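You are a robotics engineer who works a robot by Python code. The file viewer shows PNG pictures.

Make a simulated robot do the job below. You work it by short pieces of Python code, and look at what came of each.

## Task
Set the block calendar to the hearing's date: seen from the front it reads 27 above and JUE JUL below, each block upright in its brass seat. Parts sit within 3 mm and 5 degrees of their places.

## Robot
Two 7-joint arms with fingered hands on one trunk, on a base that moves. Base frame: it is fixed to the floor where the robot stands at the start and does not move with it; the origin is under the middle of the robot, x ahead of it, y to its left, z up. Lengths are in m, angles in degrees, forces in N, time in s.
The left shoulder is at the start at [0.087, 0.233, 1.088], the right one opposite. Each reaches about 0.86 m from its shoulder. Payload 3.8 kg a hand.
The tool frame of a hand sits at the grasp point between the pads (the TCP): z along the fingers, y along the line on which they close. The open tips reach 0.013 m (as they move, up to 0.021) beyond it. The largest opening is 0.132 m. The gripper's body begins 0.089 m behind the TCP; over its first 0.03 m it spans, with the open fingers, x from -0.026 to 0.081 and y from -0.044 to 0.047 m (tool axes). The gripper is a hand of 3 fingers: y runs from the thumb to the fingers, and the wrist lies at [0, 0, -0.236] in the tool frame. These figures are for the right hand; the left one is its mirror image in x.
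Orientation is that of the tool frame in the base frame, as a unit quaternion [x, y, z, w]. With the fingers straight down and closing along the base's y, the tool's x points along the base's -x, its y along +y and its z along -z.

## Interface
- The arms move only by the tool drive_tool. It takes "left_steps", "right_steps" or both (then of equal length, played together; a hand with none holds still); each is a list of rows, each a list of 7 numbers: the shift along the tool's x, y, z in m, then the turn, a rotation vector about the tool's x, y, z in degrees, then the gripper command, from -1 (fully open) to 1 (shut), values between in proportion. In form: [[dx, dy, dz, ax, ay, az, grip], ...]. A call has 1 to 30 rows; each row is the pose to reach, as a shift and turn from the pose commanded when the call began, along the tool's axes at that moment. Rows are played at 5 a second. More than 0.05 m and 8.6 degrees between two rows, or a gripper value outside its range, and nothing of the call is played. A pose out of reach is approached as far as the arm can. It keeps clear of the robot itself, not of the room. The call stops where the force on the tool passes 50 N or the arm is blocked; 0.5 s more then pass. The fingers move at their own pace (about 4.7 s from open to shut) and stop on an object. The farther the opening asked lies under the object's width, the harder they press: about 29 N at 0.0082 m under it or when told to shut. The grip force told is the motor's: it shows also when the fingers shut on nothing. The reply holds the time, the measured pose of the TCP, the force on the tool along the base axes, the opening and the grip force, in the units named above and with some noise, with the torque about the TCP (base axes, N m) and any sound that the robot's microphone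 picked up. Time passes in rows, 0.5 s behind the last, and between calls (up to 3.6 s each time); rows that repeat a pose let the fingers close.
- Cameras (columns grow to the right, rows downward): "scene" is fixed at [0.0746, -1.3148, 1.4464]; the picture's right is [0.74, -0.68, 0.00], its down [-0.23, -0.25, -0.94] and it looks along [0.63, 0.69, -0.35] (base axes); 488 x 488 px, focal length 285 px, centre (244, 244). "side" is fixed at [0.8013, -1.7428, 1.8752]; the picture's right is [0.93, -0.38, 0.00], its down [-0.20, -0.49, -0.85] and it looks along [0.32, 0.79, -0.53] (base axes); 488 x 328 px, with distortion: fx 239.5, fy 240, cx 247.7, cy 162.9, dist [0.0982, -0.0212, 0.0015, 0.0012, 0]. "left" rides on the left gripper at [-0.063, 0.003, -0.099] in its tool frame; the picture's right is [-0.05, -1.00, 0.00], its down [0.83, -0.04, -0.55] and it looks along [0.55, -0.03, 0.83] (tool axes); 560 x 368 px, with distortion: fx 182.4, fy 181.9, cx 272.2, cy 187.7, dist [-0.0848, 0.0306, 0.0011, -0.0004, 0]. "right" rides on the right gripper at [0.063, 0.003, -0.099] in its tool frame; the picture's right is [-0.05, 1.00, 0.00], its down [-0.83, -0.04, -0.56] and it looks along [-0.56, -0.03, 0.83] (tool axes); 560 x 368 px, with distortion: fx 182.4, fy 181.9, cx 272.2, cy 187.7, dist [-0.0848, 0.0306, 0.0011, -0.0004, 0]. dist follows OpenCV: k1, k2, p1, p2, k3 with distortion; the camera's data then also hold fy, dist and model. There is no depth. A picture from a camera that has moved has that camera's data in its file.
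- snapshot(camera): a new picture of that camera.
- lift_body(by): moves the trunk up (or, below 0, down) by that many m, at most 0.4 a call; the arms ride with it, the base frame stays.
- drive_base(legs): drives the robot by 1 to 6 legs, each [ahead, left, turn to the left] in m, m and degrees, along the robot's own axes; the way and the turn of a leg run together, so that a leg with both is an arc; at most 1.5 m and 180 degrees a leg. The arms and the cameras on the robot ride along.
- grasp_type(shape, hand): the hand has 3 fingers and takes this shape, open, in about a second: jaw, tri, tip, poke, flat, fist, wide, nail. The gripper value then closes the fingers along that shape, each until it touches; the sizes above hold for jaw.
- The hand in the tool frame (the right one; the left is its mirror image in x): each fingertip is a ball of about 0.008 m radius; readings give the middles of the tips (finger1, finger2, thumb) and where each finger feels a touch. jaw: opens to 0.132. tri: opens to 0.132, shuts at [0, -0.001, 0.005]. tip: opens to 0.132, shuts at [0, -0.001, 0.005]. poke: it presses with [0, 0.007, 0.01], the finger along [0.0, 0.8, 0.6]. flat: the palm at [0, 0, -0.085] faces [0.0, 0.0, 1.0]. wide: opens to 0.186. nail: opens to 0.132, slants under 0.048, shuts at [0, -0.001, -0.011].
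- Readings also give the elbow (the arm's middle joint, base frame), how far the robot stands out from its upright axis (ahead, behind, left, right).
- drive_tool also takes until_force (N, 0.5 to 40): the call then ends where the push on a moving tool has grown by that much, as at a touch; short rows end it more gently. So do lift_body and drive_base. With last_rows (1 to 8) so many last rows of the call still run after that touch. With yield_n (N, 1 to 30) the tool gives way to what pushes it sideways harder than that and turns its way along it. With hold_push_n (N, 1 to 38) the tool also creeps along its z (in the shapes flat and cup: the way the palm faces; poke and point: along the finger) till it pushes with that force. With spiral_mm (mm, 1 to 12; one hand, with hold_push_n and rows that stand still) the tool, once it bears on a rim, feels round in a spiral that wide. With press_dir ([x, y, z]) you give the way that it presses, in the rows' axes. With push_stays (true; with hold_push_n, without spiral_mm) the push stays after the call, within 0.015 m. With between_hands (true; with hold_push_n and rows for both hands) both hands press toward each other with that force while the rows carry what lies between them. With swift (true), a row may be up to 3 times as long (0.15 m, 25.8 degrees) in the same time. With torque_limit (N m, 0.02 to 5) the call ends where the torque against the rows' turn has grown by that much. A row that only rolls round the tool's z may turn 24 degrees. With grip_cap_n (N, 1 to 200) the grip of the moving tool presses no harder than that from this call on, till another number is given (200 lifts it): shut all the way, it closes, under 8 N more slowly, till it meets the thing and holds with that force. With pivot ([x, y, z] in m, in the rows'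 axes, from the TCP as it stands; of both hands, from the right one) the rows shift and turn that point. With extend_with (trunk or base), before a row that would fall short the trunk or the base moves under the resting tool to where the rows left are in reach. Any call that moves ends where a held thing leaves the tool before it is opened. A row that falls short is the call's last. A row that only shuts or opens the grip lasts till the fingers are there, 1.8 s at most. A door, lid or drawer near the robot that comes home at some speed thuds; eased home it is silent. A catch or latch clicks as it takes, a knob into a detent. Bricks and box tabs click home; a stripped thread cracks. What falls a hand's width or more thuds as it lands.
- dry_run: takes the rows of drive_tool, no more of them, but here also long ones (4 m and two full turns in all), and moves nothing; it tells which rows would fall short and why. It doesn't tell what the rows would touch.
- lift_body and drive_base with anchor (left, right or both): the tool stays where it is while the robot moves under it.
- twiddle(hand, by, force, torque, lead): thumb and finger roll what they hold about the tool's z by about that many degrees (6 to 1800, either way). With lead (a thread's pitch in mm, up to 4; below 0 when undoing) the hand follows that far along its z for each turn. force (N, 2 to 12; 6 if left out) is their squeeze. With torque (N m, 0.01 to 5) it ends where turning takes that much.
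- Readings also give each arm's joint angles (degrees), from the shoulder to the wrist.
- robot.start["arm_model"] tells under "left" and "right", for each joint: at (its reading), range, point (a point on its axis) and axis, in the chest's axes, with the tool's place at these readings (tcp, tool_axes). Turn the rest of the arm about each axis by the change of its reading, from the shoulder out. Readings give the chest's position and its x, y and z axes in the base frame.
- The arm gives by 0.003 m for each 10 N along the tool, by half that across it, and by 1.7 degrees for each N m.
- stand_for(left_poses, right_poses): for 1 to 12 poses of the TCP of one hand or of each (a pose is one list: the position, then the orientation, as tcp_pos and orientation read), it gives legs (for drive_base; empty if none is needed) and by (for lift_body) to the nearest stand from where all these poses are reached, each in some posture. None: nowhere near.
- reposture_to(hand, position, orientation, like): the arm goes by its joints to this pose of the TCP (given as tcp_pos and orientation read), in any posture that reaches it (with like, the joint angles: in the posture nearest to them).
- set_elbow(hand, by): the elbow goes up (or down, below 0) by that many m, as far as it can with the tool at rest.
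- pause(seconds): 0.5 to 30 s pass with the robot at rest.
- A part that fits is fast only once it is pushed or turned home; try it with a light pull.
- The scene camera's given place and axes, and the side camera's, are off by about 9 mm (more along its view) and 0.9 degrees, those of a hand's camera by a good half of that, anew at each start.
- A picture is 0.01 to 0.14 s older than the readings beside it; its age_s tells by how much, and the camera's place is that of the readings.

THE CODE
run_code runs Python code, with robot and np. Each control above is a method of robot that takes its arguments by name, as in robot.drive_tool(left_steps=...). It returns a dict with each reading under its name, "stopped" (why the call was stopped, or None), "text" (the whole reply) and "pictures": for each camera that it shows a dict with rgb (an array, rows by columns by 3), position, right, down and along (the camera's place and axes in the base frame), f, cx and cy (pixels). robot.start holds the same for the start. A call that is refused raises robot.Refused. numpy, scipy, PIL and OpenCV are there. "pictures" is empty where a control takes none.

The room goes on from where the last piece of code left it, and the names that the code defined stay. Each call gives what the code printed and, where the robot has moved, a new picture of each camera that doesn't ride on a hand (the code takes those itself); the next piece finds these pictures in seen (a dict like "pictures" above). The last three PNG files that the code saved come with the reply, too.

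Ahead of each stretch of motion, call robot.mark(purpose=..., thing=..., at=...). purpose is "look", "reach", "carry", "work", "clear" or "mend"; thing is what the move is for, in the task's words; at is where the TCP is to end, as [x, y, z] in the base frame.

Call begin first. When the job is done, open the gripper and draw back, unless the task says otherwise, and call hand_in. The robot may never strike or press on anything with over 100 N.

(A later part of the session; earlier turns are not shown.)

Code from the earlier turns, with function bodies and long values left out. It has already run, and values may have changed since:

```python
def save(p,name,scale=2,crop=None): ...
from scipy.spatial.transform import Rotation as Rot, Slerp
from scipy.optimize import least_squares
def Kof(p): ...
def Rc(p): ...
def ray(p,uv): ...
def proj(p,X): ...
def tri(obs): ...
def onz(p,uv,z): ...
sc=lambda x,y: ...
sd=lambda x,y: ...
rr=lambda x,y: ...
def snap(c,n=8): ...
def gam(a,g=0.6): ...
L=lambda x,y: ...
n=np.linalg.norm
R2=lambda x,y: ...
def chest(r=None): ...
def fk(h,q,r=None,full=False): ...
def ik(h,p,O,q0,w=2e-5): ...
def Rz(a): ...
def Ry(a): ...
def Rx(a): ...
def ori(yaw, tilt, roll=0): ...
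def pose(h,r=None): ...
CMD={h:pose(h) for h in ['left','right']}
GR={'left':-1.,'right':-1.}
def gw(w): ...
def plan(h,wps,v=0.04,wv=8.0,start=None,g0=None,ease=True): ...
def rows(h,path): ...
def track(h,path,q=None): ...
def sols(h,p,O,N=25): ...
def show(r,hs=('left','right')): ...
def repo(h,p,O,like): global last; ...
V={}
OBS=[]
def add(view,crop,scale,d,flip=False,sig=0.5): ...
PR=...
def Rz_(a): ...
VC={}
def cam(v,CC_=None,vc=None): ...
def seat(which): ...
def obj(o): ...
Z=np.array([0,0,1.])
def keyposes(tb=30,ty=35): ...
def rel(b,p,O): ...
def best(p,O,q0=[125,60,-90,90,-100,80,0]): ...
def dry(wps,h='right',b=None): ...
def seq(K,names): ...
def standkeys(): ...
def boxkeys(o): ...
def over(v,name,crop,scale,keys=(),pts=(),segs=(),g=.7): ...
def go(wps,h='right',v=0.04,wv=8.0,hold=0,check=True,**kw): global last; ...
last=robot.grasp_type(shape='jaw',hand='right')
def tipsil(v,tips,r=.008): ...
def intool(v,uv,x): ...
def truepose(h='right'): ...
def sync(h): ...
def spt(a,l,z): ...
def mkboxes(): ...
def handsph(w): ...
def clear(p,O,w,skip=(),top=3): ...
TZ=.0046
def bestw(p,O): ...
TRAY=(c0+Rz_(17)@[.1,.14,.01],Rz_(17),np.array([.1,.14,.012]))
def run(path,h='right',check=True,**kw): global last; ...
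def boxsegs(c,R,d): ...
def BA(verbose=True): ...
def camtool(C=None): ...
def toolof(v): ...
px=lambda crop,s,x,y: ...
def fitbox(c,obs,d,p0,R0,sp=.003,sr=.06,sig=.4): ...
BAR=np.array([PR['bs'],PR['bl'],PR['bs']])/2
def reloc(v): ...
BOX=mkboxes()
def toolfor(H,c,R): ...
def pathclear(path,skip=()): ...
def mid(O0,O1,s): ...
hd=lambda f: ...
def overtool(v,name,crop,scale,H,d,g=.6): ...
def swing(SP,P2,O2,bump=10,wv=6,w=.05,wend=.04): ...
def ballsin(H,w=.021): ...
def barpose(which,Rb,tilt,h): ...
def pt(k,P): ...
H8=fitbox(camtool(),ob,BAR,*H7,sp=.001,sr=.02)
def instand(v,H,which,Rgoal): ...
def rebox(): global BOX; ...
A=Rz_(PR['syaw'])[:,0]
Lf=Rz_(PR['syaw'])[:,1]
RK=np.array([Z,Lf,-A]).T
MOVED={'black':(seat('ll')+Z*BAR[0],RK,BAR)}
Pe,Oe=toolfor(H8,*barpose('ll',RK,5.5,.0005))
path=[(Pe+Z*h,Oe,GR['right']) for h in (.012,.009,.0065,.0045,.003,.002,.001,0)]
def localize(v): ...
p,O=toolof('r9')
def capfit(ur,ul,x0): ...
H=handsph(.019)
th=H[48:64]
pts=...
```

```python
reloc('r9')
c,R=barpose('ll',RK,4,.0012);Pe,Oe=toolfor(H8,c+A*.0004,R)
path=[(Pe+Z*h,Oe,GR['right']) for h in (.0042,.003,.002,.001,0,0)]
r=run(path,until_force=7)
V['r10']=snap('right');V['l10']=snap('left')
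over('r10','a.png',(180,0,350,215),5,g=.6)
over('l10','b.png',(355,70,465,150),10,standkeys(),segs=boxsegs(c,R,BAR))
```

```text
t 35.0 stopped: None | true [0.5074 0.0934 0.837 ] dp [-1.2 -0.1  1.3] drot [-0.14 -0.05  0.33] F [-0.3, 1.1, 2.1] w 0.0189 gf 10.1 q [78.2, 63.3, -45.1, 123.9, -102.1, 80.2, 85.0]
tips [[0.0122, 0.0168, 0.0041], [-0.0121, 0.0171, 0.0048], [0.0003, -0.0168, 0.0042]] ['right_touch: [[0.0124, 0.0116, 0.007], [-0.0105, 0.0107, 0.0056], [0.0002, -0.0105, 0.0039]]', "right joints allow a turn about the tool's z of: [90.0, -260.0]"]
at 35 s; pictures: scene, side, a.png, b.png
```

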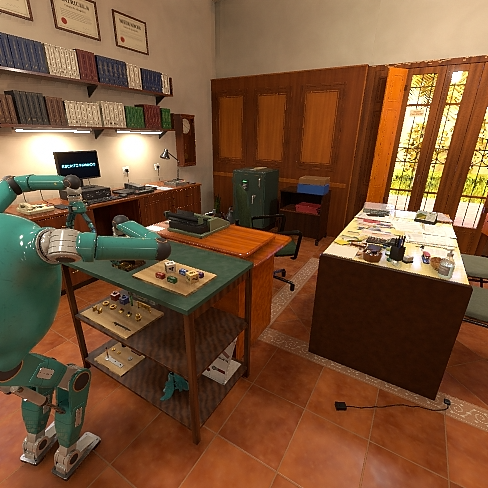

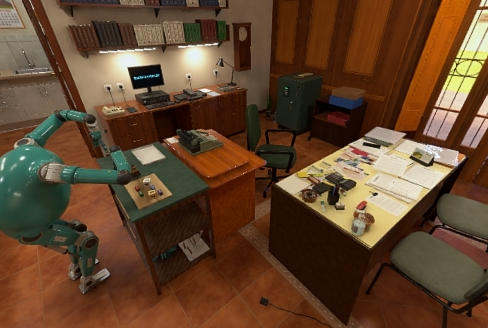

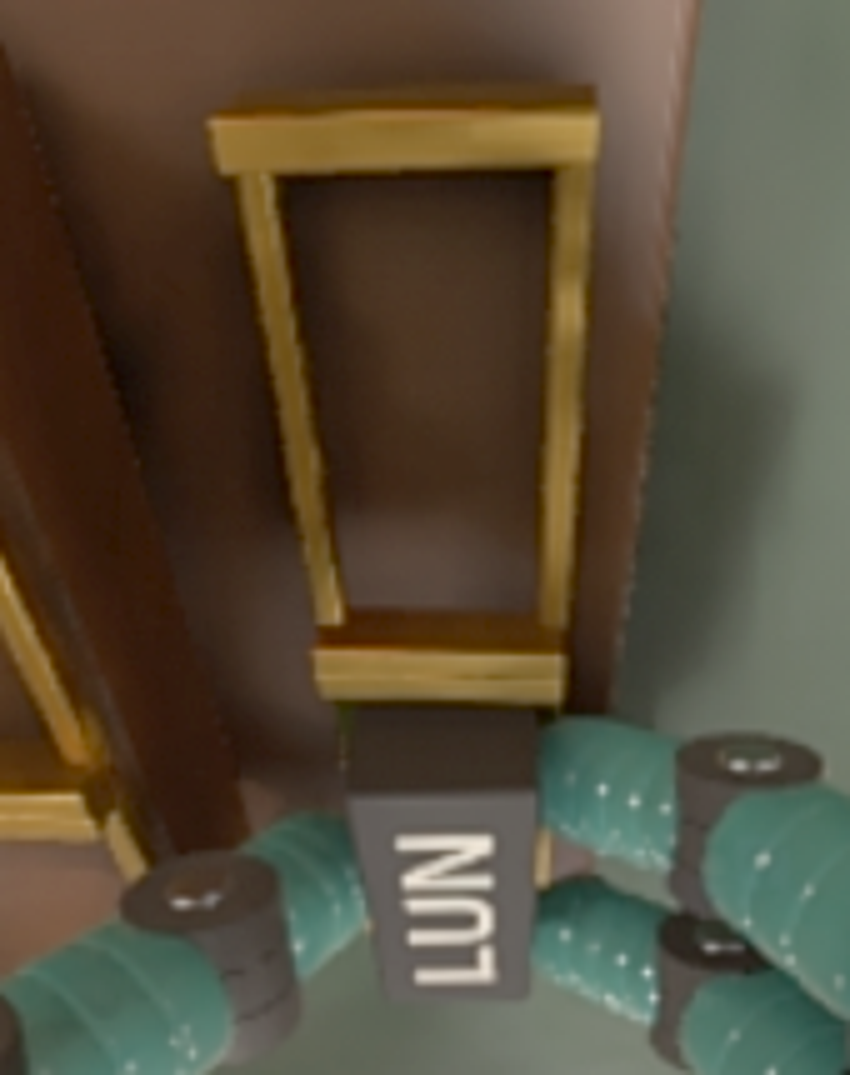

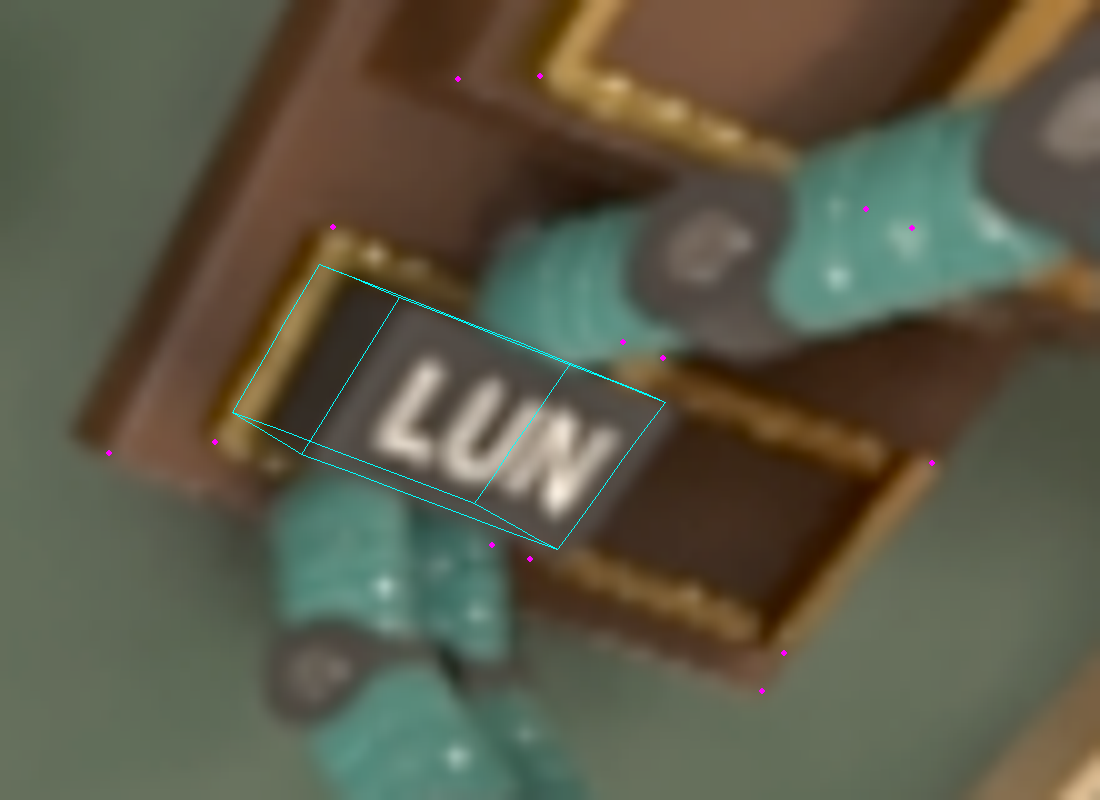

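```python
add('r10',(180,0),5,{('lo',1,-1,1):(207,116),('lo',-1,-1,1):(600,107),('li',1,-1,1):(218,174),('li',-1,-1,1):(598,164),('ld',1,-1,1):(312,648),('ld',-1,-1,1):(567,654),('ld',1,1,1):(320,698),('ld',-1,1,1):(564,705),('lf',1,-1,0):(319,626),('lf',-1,-1,0):(571,629),('ud',-1,-1,1):(78,791),('ud',-1,1,1):(101,838)})
localize('r10');instand('r10',H8,'ll',RK)
p,O=toolof('r10');print(clear(p,O,.019,['black'],5),p-Pe)
Rs=Rz_(PR['syaw'])
print([((p+O@(H8[0]+H8[1]@(BAR*[-1,b,c_]))-seat('ll'))@Rs*1000).round(1) for b in(1,-1) for c_ in(1,-1)])
```

```text
r10 loc rms 0.33488741765255015 [-0.3 -0.5 -0.4  2.  -1.2 -2.8]
tool-cmd [-0.4903 -0.6545  0.9887] [-0.2069 -0.2513  0.3601] obj centre in seat (a,l,z) [-1.  -0.5 13.4] rot [-0.3 -4.2  0.4]
[(0.1, 'lfw-1'), (1.3, 'ufw-1'), (1.8, 'step'), (2.2, 'ldiv'), (3.4, 'plate')] [-0.0005 -0.0007  0.001 ]
[array([-10.8,  20.9,   2. ]), array([10.1, 21.1,  3.6]), array([-10.6, -22.2,   2.3]), array([ 10.4, -22.1,   3.8])]
at 35 s; pictures: none, as the robot has not moved
```

```python
p0,O0=CMD['right']
robot.mark(purpose='clear',thing='JUE block',at=(p0+Z*.04).tolist())
Ob=ori(PR['blue_yaw'],-14,180);Pb=obj('blue')+Z*.08+A*.02
path=[(p0+Z*.0005,O0,gw(.022)),(p0+Z*.001,O0,gw(.0255)),(p0+Z*.005-A*.0003,O0,gw(.0255)),(p0+Z*.016,O0,gw(.029))]
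path2=plan('right',[(p0+Z*.06,O0,gw(.036)),(Pb,Ob,gw(.036))],start=path[-1][:2],g0=path[-1][2])
print(pathclear(path+path2[:3],['black']),pathclear(path2[3:]))
r=run(path)
V['l11']=snap('left');over('l11','b.png',(355,70,465,150),10,standkeys(),segs=boxsegs(*BOX['black']))
robot.mark(purpose='reach',thing='JUL block',at=(obj('blue')+Z*.02).tolist())
r=run(path2)
V['r12']=snap('right');over('r12','r.png',(0,0,560,368),2.5,boxkeys('blue')+boxkeys('yellow')+boxkeys('white')+[('board',1,1),('board',1,-1)])
V['l12']=snap('left');over('l12','c.png',(355,70,465,150),10,standkeys(),segs=boxsegs(*BOX['black']))
```

```text
[((-1.3, 'ufw-1'), 1), ((-0.5, 'ufw-1'), 0), ((1.0, 'ufw-1'), 2), ((4.7, 'ufw-1'), 3)] [((20.4, 'white'), 5), ((20.6, 'white'), 6), ((24.5, 'white'), 7), ((27.3, 'white'), 4)]
t 36.7 stopped: None | true [0.5093 0.0934 0.8515] dp [ 0.8 -0.1 -0.2] drot [-0.22 -0.07  0.38] F [0.1, -0.2, 0.5] w 0.0288 gf 0.1 q [79.7, 63.5, -44.2, 123.8, -100.2, 81.5, 85.3]
tips [[0.0126, 0.0218, 0.0044], [-0.0121, 0.0226, 0.0052], [-0.0003, -0.0231, 0.0039]] ["right joints allow a turn about the tool's z of: [90.0, -260.0]"]
t 39.8 stopped: None | true [ 0.7176 -0.2135  0.8921] dp [-0.2 -0.6 -1.7] drot [-0.08  0.58  0.5 ] F [0.7, 0.3, 0.6] w 0.0359 gf 0.1 q [82.1, 85.7, -46.1, 75.1, -82.0, 108.9, -60.6]
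tips [[0.0126, 0.0257, 0.0058], [-0.012, 0.0263, 0.0063], [-0.0005, -0.0268, 0.0044]] ["right joints allow a turn about the tool's z of: [230.0, -110.0]"]
at 40 s; pictures: scene, side, b.png, r.png, c.png
```

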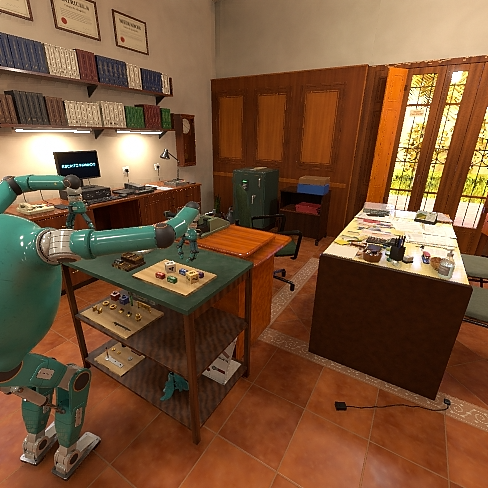

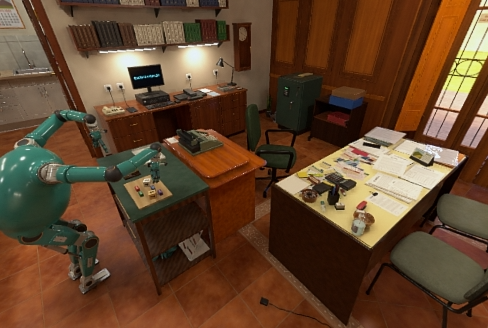

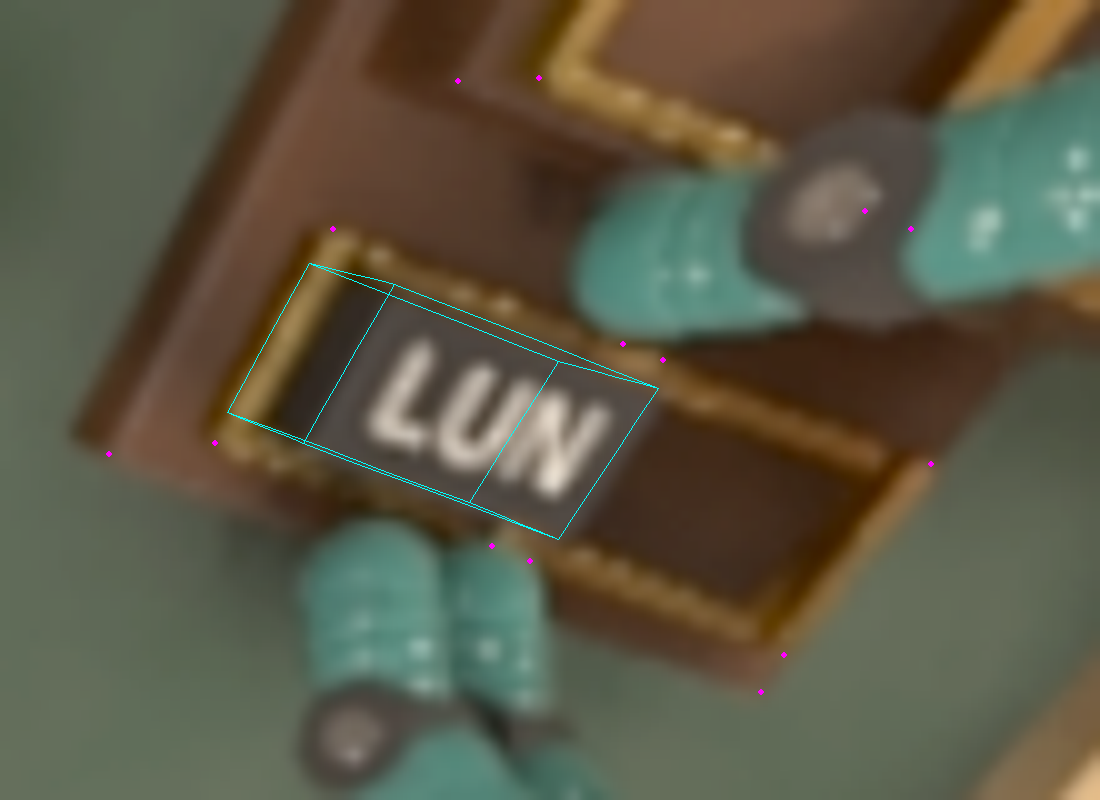

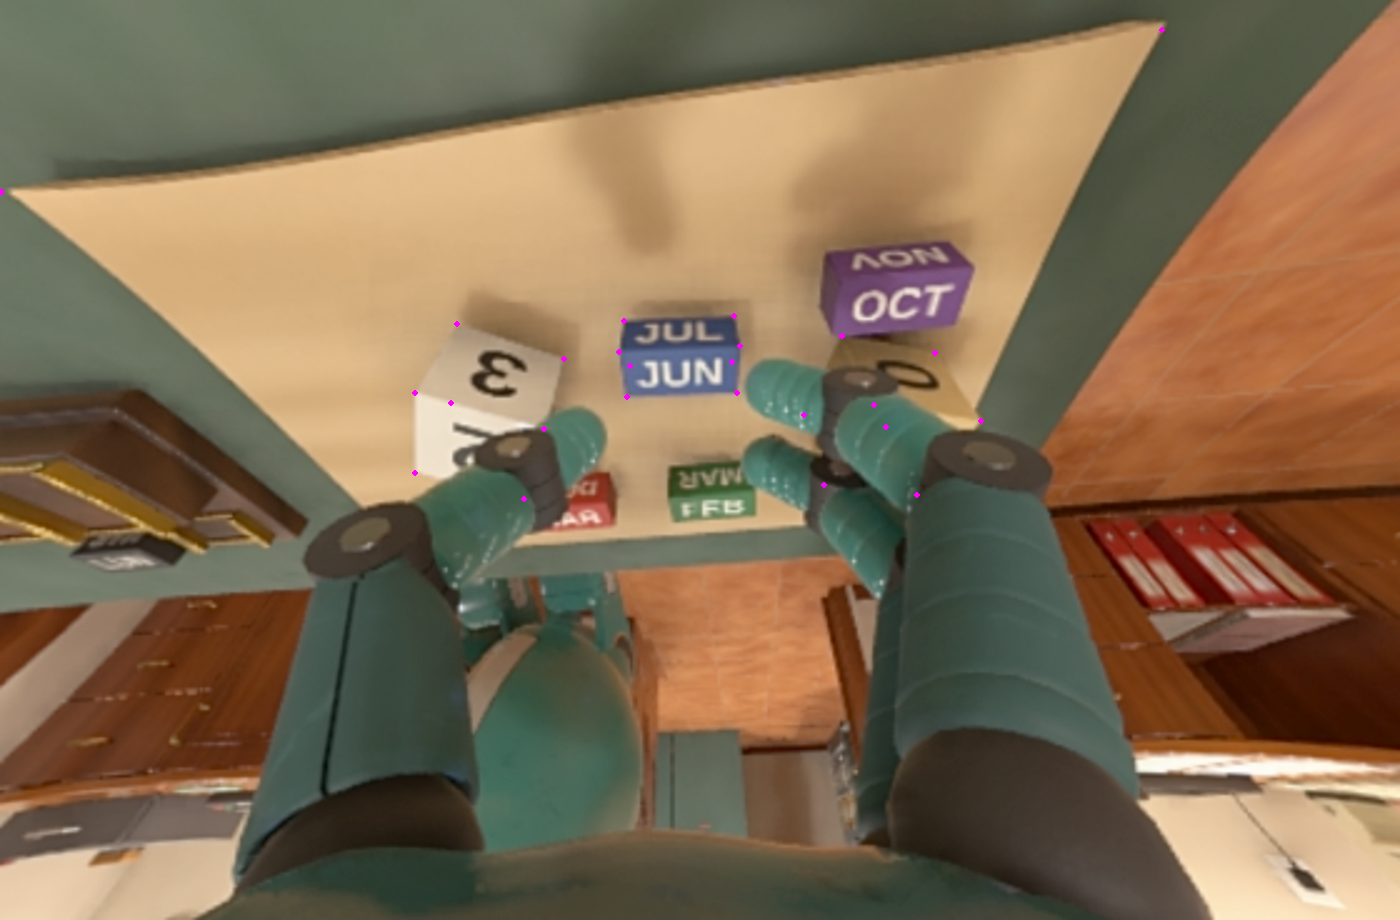

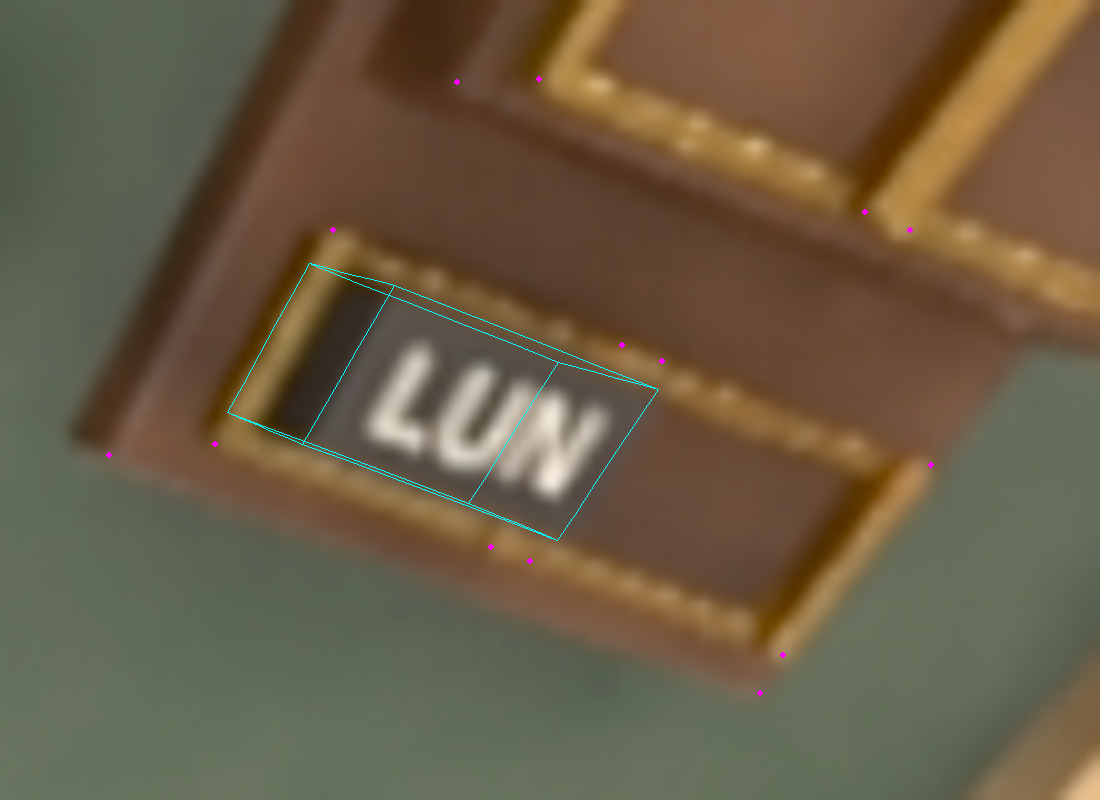

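```python
over('r12','a.png',(160,115,310,195),8,boxkeys('blue')+boxkeys('white'),g=.7)
def cleararm(q):
    js=fk('right',q,full=True)[2];X=np.array([js[3]*(1-s)+js[5]*s for s in np.linspace(0,1,8)]);out=[]
    for k,(c,R,d) in BOX.items():
        qq=abs((X-c)@R)-d; out.append((n(np.maximum(qq,0),axis=1)-.045).min())
    return round(min(out)*1000)
cand=[]
for x in np.arange(.46,.86,.04):
  for y in np.arange(-.42,.16,.04):
    X=np.array([x,y,0]);
    if X@A<.44 or X@Lf<-.57: continue
    q=(X-BOX['board'][0])@BOX['board'][1]; m=(abs(q[:2])-BOX['board'][2][:2]).max()
    if abs(m)<.018: continue
    z=PR['bz'] if m<0 else PR['zt']; psi=np.degrees(np.arctan2(y+.205,x-.25))
    for df in (85,100,115,130):
        f1=round(psi+df);cl=[]
        for f in (f1,f1-180):
            O=ori(f,68,180);p=np.array([x,y,z+.024])-O[:,2]*TZ;cl.append(clear(p,O,.036,['blue']+(['board'] if m<0 else ['table']),1)[0])
        if min(cl)[0]>7: cand.append((x,y,z,f1,cl))
print(len(cand));res=[]
for x,y,z,f1,cl in cand:
    o=[]
    for f,q0 in ((f1,[60,90,-50,70,-30,80,-120]),(f1-180,[135,20,-125,80,-100,100,70])):
        O=ori(f,68,180);p=np.array([x,y,z+.024])-O[:,2]*TZ;q,e,m=best(p,O,q0);o.append((m if e<.002 else -50,q.round(0)))
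        if o[-1][0]<3: break
    if len(o)==2: res.append((round(min(o[0][0],o[1][0])),round(x,2),round(y,2),f1,cl,o[0][1],o[1][1]))
res.sort(key=lambda r:-r[0])
for r_ in res[:30]: print(*r_)
```

```text
51
14 0.54 -0.1 120 [(11.2, 'red'), (18.3, 'table')] [ -45.  128.   20.   96.   22.   68. -234.] [ 135.   31. -133.  115.  -79.  100.   97.]
8 0.7 0.02 112 [(7.3, 'board'), (9.0, 'step')] [  83.   75.  -80.   64.   -6.   67. -200.] [ 120.   18. -134.   47.  -84.  107.   53.]
7 0.7 0.06 115 [(17.9, 'board'), (17.3, 'tray')] [  88.   69.  -82.   58.   -7.   69. -199.] [ 116.   10. -133.   32.  -87.  108.   44.]
-50 0.7 0.1 119 [(18.7, 'board'), (10.5, 'tray')] [  90.   60.  -79.   48.  -12.   75. -197.] [ 110.    0. -130.   11.  -96.  108.   32.]
-50 0.74 0.06 113 [(15.0, 'board'), (18.1, 'tray')] [  87.   61.  -77.   41.  -11.   78. -197.] [ 109.    6. -128.   11.  -98.  106.   31.]
-50 0.74 0.1 117 [(30.1, 'board'), (10.5, 'tray')] [  94.   47.  -90.   18.   -2.   89. -200.] [ 110.    4. -123.   11. -104.  104.   30.]
-50 0.78 0.02 108 [(20.8, 'board'), (24.8, 'board')] [  90.   57.  -88.   23.   -0.   87. -200.] [ 108.   12. -123.   11. -103.  104.   30.]
-50 0.82 -0.18 88 [(9.1, 'board'), (7.8, 'board')] [  70.   76.  -70.   30.    1.   83. -200.] [ 102.   31. -121.   11. -101.  105.   30.]
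-50 0.82 -0.14 92 [(13.6, 'board'), (16.8, 'board')] [  77.   72.  -80.   26.    4.   86. -201.] [ 104.   27. -125.   11.  -97.  104.   30.]
-50 0.82 -0.1 95 [(18.4, 'board'), (26.1, 'board')] [  81.   67.  -83.   22.    4.   87. -201.] [ 105.   24. -122.   11. -101.  104.   30.]
at 40 s; pictures: a.png
```

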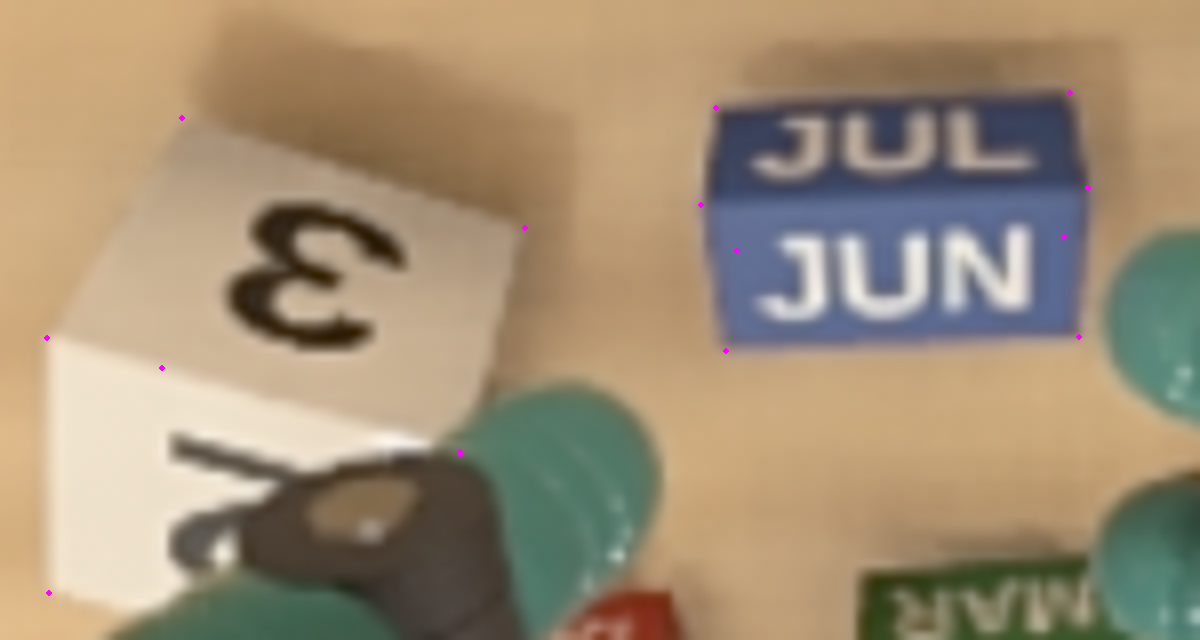

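```python
add('r12',(160,115),8,{('blue',1,1,0):(716,108),('blue',1,-1,0):(1074,93),('blue',1,1,1):(701,203),('blue',1,-1,1):(1092,188),('blue',-1,1,1):(724,352),('blue',-1,-1,1):(1082,336),('white',1,1,0):(184,117),('white',1,-1,0):(528,229),('white',1,1,1):(47,332),('white',-1,1,1):(48,590)})
add('r12',(0,0),2.5,{('board',1,1):(7,191),('board',1,-1):(1166,22),('pl',-1,-1,0):(309,522)},sig=.9)
BA();A=Rz_(PR['syaw'])[:,0];Lf=Rz_(PR['syaw'])[:,1];rebox()
print(toolof('r12')[0]-CMD['right'][0],Rot.from_matrix(toolof('r12')[1]@CMD['right'][1].T).as_rotvec(degrees=True),VC['r12'],last['right_elbow'])
reloc('r12')
Obp=ori(PR['blue_yaw']+90,21,0);Gb=obj('blue')+Z*.0135-Rz_(PR['blue_yaw'])[:,1]*.003;Pbp=Gb-Obp[:,2]*TZ
print(clear(Pbp,Obp,.034,['blue']))
for xy in [(.54,-.10),(.535,-.125),(.55,-.085)]:
  for f1 in (104,112,120):
    O1_=ori(f1,69,180);p1_=np.array([*xy,PR['bz']+.0246])-O1_[:,2]*.008
    O2_=ori(f1-180,73,180);p2_=np.array([*xy,PR['bz']+.0236])-O2_[:,2]*.009
    up=Z*.06
    Om=ori(f1,35,-60)
    w=[(Pbp+up,Obp,0),(Pbp,Obp,0),(Pbp+up,Obp,0),(p1_+up,ori(f1,55,-90),0),(p1_+up/2,O1_,0),(p1_,O1_,0),(p1_+up/2,O1_,0),(p1_+up,ori(f1,15,-90),0),(p2_+up,ori(f1-180,40,165),0),(p2_+up/2,O2_,0),(p2_,O2_,0)]
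    print(xy,f1,clear(p1_,O1_,.036,['blue','board'],1),clear(p2_,O2_,.036,['blue','board'],1),dry(w)[:250])
```

```text
rms 0.40157392657504276 [('r1', ('lo', 1, -1, 1), array([-1.5,  0.3])), ('r1', ('st', -1, -1, 0), array([1.8, 0.4])), ('r1', ('pl', -1, -1, 1), array([-1.5, -0.8])), ('r4', ('white', -1, 1, 1), array([-1.8,  1.3])), ('r4', ('white', -1, -1, 1), array([ 0.9, -0.9])), ('r8', ('ui', -1, -1, 1), array([ 1.4, -0.2])), ('r8', ('uf', 1, -1, 0), array([-1.6, -0.2])), ('tip', 4, array([-0.4,  1.4]))]
bx=0.6601(0.0006) by=-0.1953(0.0007) byaw=16.7217(0.1352) bz=0.8137(0.0007) bw=0.1697(0.0005) bd=0.1097(0.0004) cube=0.0434(0.0002) bl=0.0434(0.0002) bs=0.0211(0.0001) white_x=0.6669(0.0005) white_y=-0.1459(0.0005) white_yaw=-13.3727(0.1913) yellow_x=0.6917(0.0008) yellow_y=-0.3045(0.0008) yellow_yaw=0.2612(0.4600) black_x=0.6276(0.0005) black_y=-0.0807(0.0006) black_yaw=14.0417(0.3511) blue_x=0.6987(0.0006) blue_y=-0.2186(0.0006) blue_yaw=12.5016(0.4363) sx=0.5157(0.0005) sy=0.0716(0.0006) syaw=17.1695(0.1242) zb=0.8149(0.0007) Lo=0.0521(0.0002) Do=0.0147(0.0001) t=0.0034(0.0001) hs=0.0086(0.0002) hf=0.0039(0.0003) dm=0.0036(0.0001) au=0.0601(0.0002) zu=0.8387(0.0007) Du=0.0257(0.0001) Lu=0.0522(0.0002) hu=0.0088(0.0002) stf=0.0325(0.0002) stb=0.0873(0.0003) stw=0.0560(0.0002) pf=-0.0211(0.0003) pb=0.0932(0.0004) pw=0.0615(0.0003) zt=0.8002(0.0008) red_x=0.5976(0.0005) red_y=-0.1779(0.0006) red_yaw=16.6440(0.4595)
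{'r': array([ 0.0021,  0.0047,  0.0006,  0.0039, -0.0017, -0.0022]), 'l': array([ 0.0003, -0.0015, -0.0037, -0.0037,  0.0001,  0.0045])} [0.0004 0.0004 0.0006 0.0016 0.0016 0.0019 0.0014 0.0013 0.0013 0.0042 0.0033 0.0035]
[-0.0004 -0.0005 -0.0018] [0.0246 0.5265 0.4399] [ 0.0001  0.0002  0.0002  0.0012 -0.0019 -0.0005] [0.5336, -0.3692, 1.0885]
[(1.0, 'board'), (14.6, 'table'), (16.0, 'yellow')]
(0.54, -0.1) 104 [(3.0, 'red')] [(9.1, 'step')] right hand would fall short: row 5, 6, 7, 8 (row 5: joint 3, 7 at its end (1 is at the shoulder); short by 0.008 m and 22.0 degrees; another posture of the arm reaches the last pose; with extend_with the robot looks for a place from which the rows ar
(0.54, -0.1) 112 [(5.8, 'red')] [(18.7, 'table')] right hand would fall short: row 5, 6, 7, 8 (row 5: joint 3, 7 at its end (1 is at the shoulder); short by 0.011 m and 27.0 degrees; another posture of the arm reaches the last pose; with extend_with the robot looks for a place from which the rows ar
(0.54, -0.1) 120 [(11.2, 'red')] [(18.4, 'lsw-1')] right hand would fall short: row 5, 6, 7, 8 (row 5: joint 7 at its end (1 is at the shoulder); short by 0.012 m and 36.0 degrees; another posture of the arm reaches the last pose; with extend_with the robot looks for a place from which the rows are i
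(0.535, -0.125) 104 [(-3.7, 'red')] [(18.7, 'table')] right hand would fall short: row 5, 6, 7, 8 (row 5: joint 3, 7 at its end (1 is at the shoulder); short by 0.008 m and 17.0 degrees; another posture of the arm reaches the last pose; with extend_with the robot looks for a place from which the rows ar
(0.535, -0.125) 112 [(-1.8, 'red')] [(18.7, 'table')] right hand would fall short: row 5, 6, 7, 8 (row 5: joint 3, 7 at its end (1 is at the shoulder); short by 0.009 m and 25.0 degrees; another posture of the arm reaches the last pose; with extend_with the robot looks for a place from which the rows ar
(0.535, -0.125) 120 [(0.9, 'red')] [(18.7, 'table')] right hand would fall short: row 5, 6, 7, 8 (row 5: joint 3, 7 at its end (1 is at the shoulder); short by 0.011 m and 32.0 degrees; another posture of the arm reaches the last pose; with extend_with the robot looks for a place from which the rows ar
(0.55, -0.085) 104 [(8.2, 'red')] [(1.5, 'ufw-1')] right hand would fall short: row 5, 6, 7, 8 (row 5: joint 3, 7 at its end (1 is at the shoulder); short by 0.01 m and 24.0 degrees; another posture of the arm reaches the last pose; with extend_with the robot looks for a place from which the rows are
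(0.55, -0.085) 112 [(11.0, 'white')] [(8.6, 'step')] right hand would fall short: row 5, 6, 7, 8 (row 5: joint 7 at its end (1 is at the shoulder); short by 0.011 m and 34.0 degrees; another posture of the arm reaches the last pose; with extend_with the robot looks for a place from which the rows are i
(0.55, -0.085) 120 [(-1.5, 'white')] [(14.6, 'lsw-1')] right hand would fall short: row 9, 10, 11 (row 9: joint 2 at its end (1 is at the shoulder); short by 0.005 m and 13.0 degrees; another posture of the arm reaches the last pose; with extend_with the robot looks for a place from which the rows are in
at 40 s; pictures: scene, side
```

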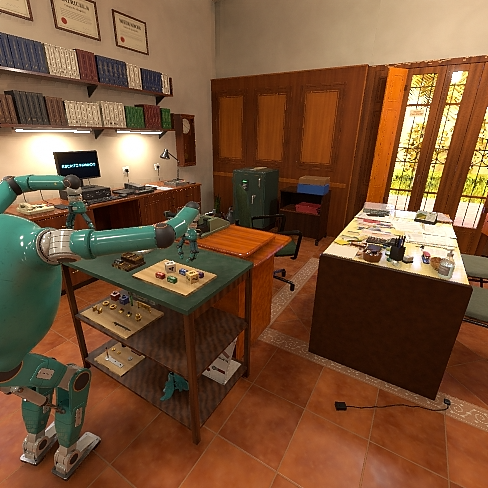

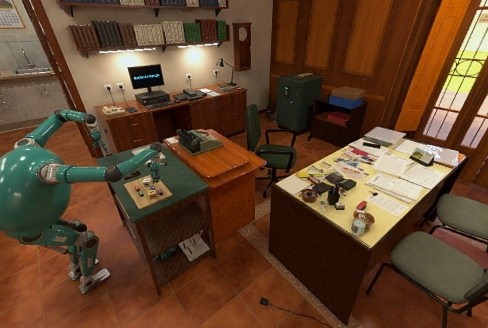

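```python
for xy in [(.535,-.09),(.545,-.10)]:
  for f1 in (104,112,118):
    O1_=ori(f1,68,180);p1_=np.array([*xy,PR['bz']+.0256])-O1_[:,2]*.008
    O2_=ori(f1-180,73,180);p2_=np.array([*xy,PR['bz']+.0236])-O2_[:,2]*.009
    w=[(Pbp+up,Obp,0),(Pbp,Obp,0),(Pbp+up,Obp,0),(p1_+up,ori(f1,55,90),0),(p1_+up/2,O1_,0),(p1_,O1_,0),(p1_+up/2,O1_,0),(p1_+up,ori(f1,15,90),0),(p2_+up,ori(f1-180,40,195),0),(p2_+up/2,O2_,0),(p2_,O2_,0)]
    print(xy,f1,clear(p1_,O1_,.036,['blue','board'],1),clear(p2_,O2_,.036,['blue','board'],1),dry(w)[:250])
    if f1==112:
        path=plan('right',w);t=track('right',path)
        for i in range(0,len(t),4): print('   ',i,t[i][0].round(0),round(t[i][1],3))
```

```text
(0.535, -0.09) 104 [(9.0, 'red')] [(8.5, 'black')] right hand would fall short: row 5, 6, 7, 8, 9, 10, 11 (row 5: joint 3, 7 at its end (1 is at the shoulder); short by 0.003 m and 16.0 degrees; another posture of the arm reaches the last pose; with extend_with the robot looks for a place from which 
(0.535, -0.09) 112 [(10.9, 'red')] [(15.2, 'lsw-1')] right hand would fall short: row 5, 6, 7, 8 (row 5: joint 3, 7 at its end (1 is at the shoulder); short by 0.004 m and 23.0 degrees; another posture of the arm reaches the last pose; with extend_with the robot looks for a place from which the rows ar
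    0 [ 81.  86. -46.  75. -81. 108. -57.] 0.0
    4 [ 76.  92. -44.  76. -70. 101. -30.] 0.0
    8 [ 68. 101. -45.  83. -59.  86.  -3.] 0.0
    12 [ 61. 107. -49.  90. -53.  67.  15.] 0.0
    16 [ 64. 109. -47.  92. -47.  75.  32.] 0.0
    20 [ 61. 111. -50. 100. -32.  69.  56.] 0.0
    24 [ 58. 117. -55. 114. -13.  54.  72.] 0.0
    28 [ 55. 115. -56. 115.  -6.  53.  95.] 0.0
    32 [ 52. 112. -57. 112.  -1.  55. 120.] 0.0
    36 [ 50. 111. -60. 112.   5.  55. 143.] 0.0
    40 [ 54. 110. -56. 111.  -8.  58. 147.] 0.0
    44 [ 61. 108. -49. 113. -32.  63. 148.] 0.0
    48 [ 68. 106. -43. 121. -54.  69. 147.] 0.0
    52 [ 77.  98. -41. 126. -70.  84. 142.] 0.0
    56 [ 90.  79. -49. 122. -77. 110. 131.] 0.0
    60 [114.  70. -81. 122. -80. 113. 115.] 0.0
    64 [ 129.   52. -109.  117.  -78.  113.  104.] 0.0
    68 [ 127.   32. -126.  104.  -75.  112.   98.] 0.0
(0.535, -0.09) 118 [(13.7, 'red')] [(14.7, 'lsw-1')] right hand would fall short: row 5, 6, 7, 8 (row 5: joint 3, 7 at its end (1 is at the shoulder); short by 0.005 m and 27.0 degrees; another posture of the arm reaches the last pose; with extend_with the robot looks for a place from which the rows ar
(0.545, -0.1) 104 [(4.9, 'red')] [(6.2, 'step')] right hand would fall short: row 5, 6, 7, 8, 9, 10, 11 (row 5: joint 3, 7 at its end (1 is at the shoulder); short by 0.004 m and 17.0 degrees; another posture of the arm reaches the last pose; with extend_with the robot looks for a place from which 
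(0.545, -0.1) 112 [(9.3, 'red')] [(17.6, 'black')] right hand would fall short: row 5, 6, 7, 8 (row 5: joint 3, 7 at its end (1 is at the shoulder); short by 0.004 m and 23.0 degrees; another posture of the arm reaches the last pose; with extend_with the robot looks for a place from which the rows ar
    0 [ 81.  86. -46.  75. -81. 108. -57.] 0.0
    4 [ 76.  92. -44.  76. -70. 101. -30.] 0.0
    8 [ 68. 101. -45.  83. -59.  86.  -3.] 0.0
    12 [ 61. 107. -49.  90. -53.  67.  15.] 0.0
    16 [ 64. 108. -47.  92. -47.  75.  31.] 0.0
    20 [ 61. 111. -50.  99. -32.  70.  55.] 0.0
    24 [ 58. 117. -56. 112. -12.  56.  71.] 0.0
    28 [ 55. 115. -57. 112.  -6.  56.  94.] 0.0
    32 [ 52. 112. -58. 110.  -1.  58. 119.] 0.0
    36 [ 50. 110. -60. 109.   5.  58. 143.] 0.0
    40 [ 54. 110. -57. 108.  -7.  60. 146.] 0.0
    44 [ 61. 108. -49. 110. -32.  65. 146.] 0.0
    48 [ 68. 107. -43. 119. -53.  69. 143.] 0.0
    52 [ 75. 100. -40. 125. -70.  83. 138.] 0.0
    56 [ 88.  81. -48. 121. -78. 110. 128.] 0.0
    60 [114.  72. -81. 121. -81. 113. 113.] 0.0
    64 [ 129.   54. -110.  117.  -80.  113.  103.] 0.0
    68 [ 127.   34. -127.  105.  -77.  112.   97.] 0.0
(0.545, -0.1) 118 [(9.6, 'white')] [(18.7, 'table')] right hand would fall short: row 5, 6, 7, 8 (row 5: joint 3, 7 at its end (1 is at the shoulder); short by 0.005 m and 28.0 degrees; another posture of the arm reaches the last pose; with extend_with the robot looks for a place from which the rows ar
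at 40 s; pictures: scene, side
```

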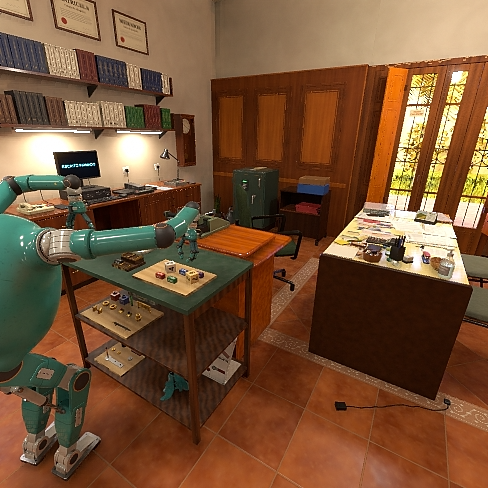

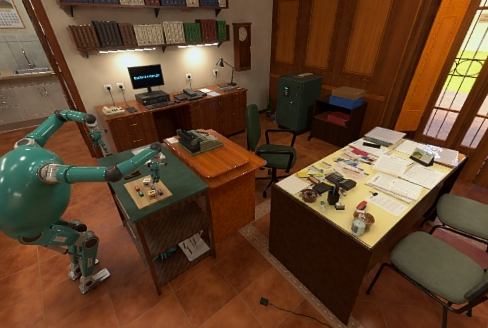

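```python
def rows(h,path):
    p0,O0=CMD[h];out=[];prev=np.zeros(3)
    for p,O,g in path:
        rv=Rot.from_matrix(O0.T@O).as_rotvec(degrees=True)
        if n(rv)>1:
            alt=rv-360*rv/n(rv)
            if n(alt-prev)<n(rv-prev): rv=alt
        prev=rv; out.append([*map(float,O0.T@(p-p0)),*map(float,rv),g])
    return out
xy=(.535,-.09)
for f1 in (108,112,118):
    O1_=ori(f1,68,180);p1_=np.array([*xy,PR['bz']+.0256])-O1_[:,2]*.008
    O2_=ori(f1-180,73,180);p2_=np.array([*xy,PR['bz']+.0236])-O2_[:,2]*.009
    w=[(Pbp+up,Obp,0),(Pbp,Obp,0),(Pbp+up,Obp,0),(p1_+up,ori(f1,45,50),0),(p1_+up,ori(f1,55,90),0),(p1_+up,ori(f1,60,135),0),(p1_+up/2,O1_,0),(p1_,O1_,0),(p1_+up/2,O1_,0),(p1_+up,ori(f1,15,90),0),(p2_+up,ori(f1-180,40,195),0),(p2_+up/2,O2_,0),(p2_,O2_,0)]
    print(f1,dry(w)[:350]);print(dry(w[:8]))
print(np.array(rows('right',w)).round(2))
```

```text
108 every row is in reach
every row is in reach
112 every row is in reach
every row is in reach
118 every row is in reach
every row is in reach
[[  -0.02    0.01    0.01   27.49   -4.97   86.21    0.  ]
 [  -0.      0.01    0.06   27.49   -4.97   86.21    0.  ]
 [  -0.02    0.01    0.01   27.49   -4.97   86.21    0.  ]
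 [  -0.15   -0.15    0.03   25.97  -44.32  112.69    0.  ]
 [  -0.15   -0.15    0.03    8.29  -71.25  143.12    0.  ]
 [  -0.15   -0.15    0.03  -28.75  -92.34  174.28    0.  ]
 [  -0.14   -0.15    0.06  -94.05 -105.65  187.06    0.  ]
 [  -0.13   -0.15    0.09  -94.05 -105.65  187.06    0.  ]
 [  -0.14   -0.15    0.06  -94.05 -105.65  187.06    0.  ]
 [  -0.15   -0.15    0.03   17.67  -18.29  161.34    0.  ]
 [  -0.15   -0.17    0.03  -11.39   49.85   89.55    0.  ]
 [  -0.14   -0.17    0.06  -40.04   73.8    71.25    0.  ]
 [  -0.13   -0.17    0.09  -40.04   73.8    71.25    0.  ]]
at 40 s; pictures: scene, side
```

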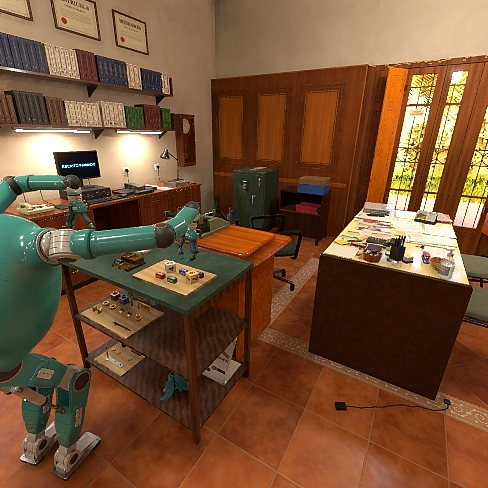

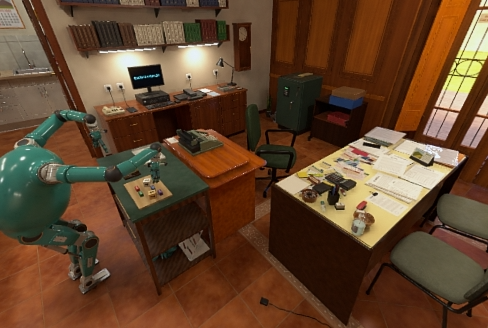

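```python
Gb=obj('blue')+Z*.0138-Rz_(PR['blue_yaw'])[:,1]*.004;Pbp=Gb-Obp[:,2]*TZ
path=plan('right',[(Pbp+Z*.04,Obp,gw(.036)),(Pbp+Z*.0015,Obp,gw(.036))],v=.02)
print(len(path),pathclear(path,['board']),pathclear(path,['board','blue']))
robot.mark(purpose='reach',thing='JUL block',at=Pbp.tolist())
r=run(path)
V['r13']=snap('right')
p,O=CMD['right'];H13=(O.T@(obj('blue')+Z*BAR[2]-p),O.T@Rz_(PR['blue_yaw']))
overtool('r13','a.png',(205,115,345,220),8,H13,BAR);over('r13','r.png',(0,0,560,368),2.5,boxkeys('white')+boxkeys('red'))
```

```text
15 [((7.5, 'blue'), 13), ((7.5, 'blue'), 14), ((15.6, 'blue'), 12), ((24.0, 'blue'), 11)] [((15.8, 'yellow'), 14), ((19.4, 'yellow'), 13), ((27.0, 'yellow'), 12), ((27.1, 'yellow'), 8)]
t 43.1 stopped: None | true [ 0.7016 -0.2229  0.8343] dp [1.6 1.2 1. ] drot [ 0.02 -0.29 -0.19] F [-0.4, -0.6, -0.1] w 0.0359 gf 0.1 q [56.0, 105.1, -45.6, 89.8, -54.5, 66.0, 14.9]
tips [[0.0126, 0.0257, 0.0058], [-0.012, 0.0263, 0.0063], [-0.0005, -0.0268, 0.0044]] ["right joints allow a turn about the tool's z of: [150.0, -190.0]"]
at 43 s; pictures: scene, side, a.png, r.png
```

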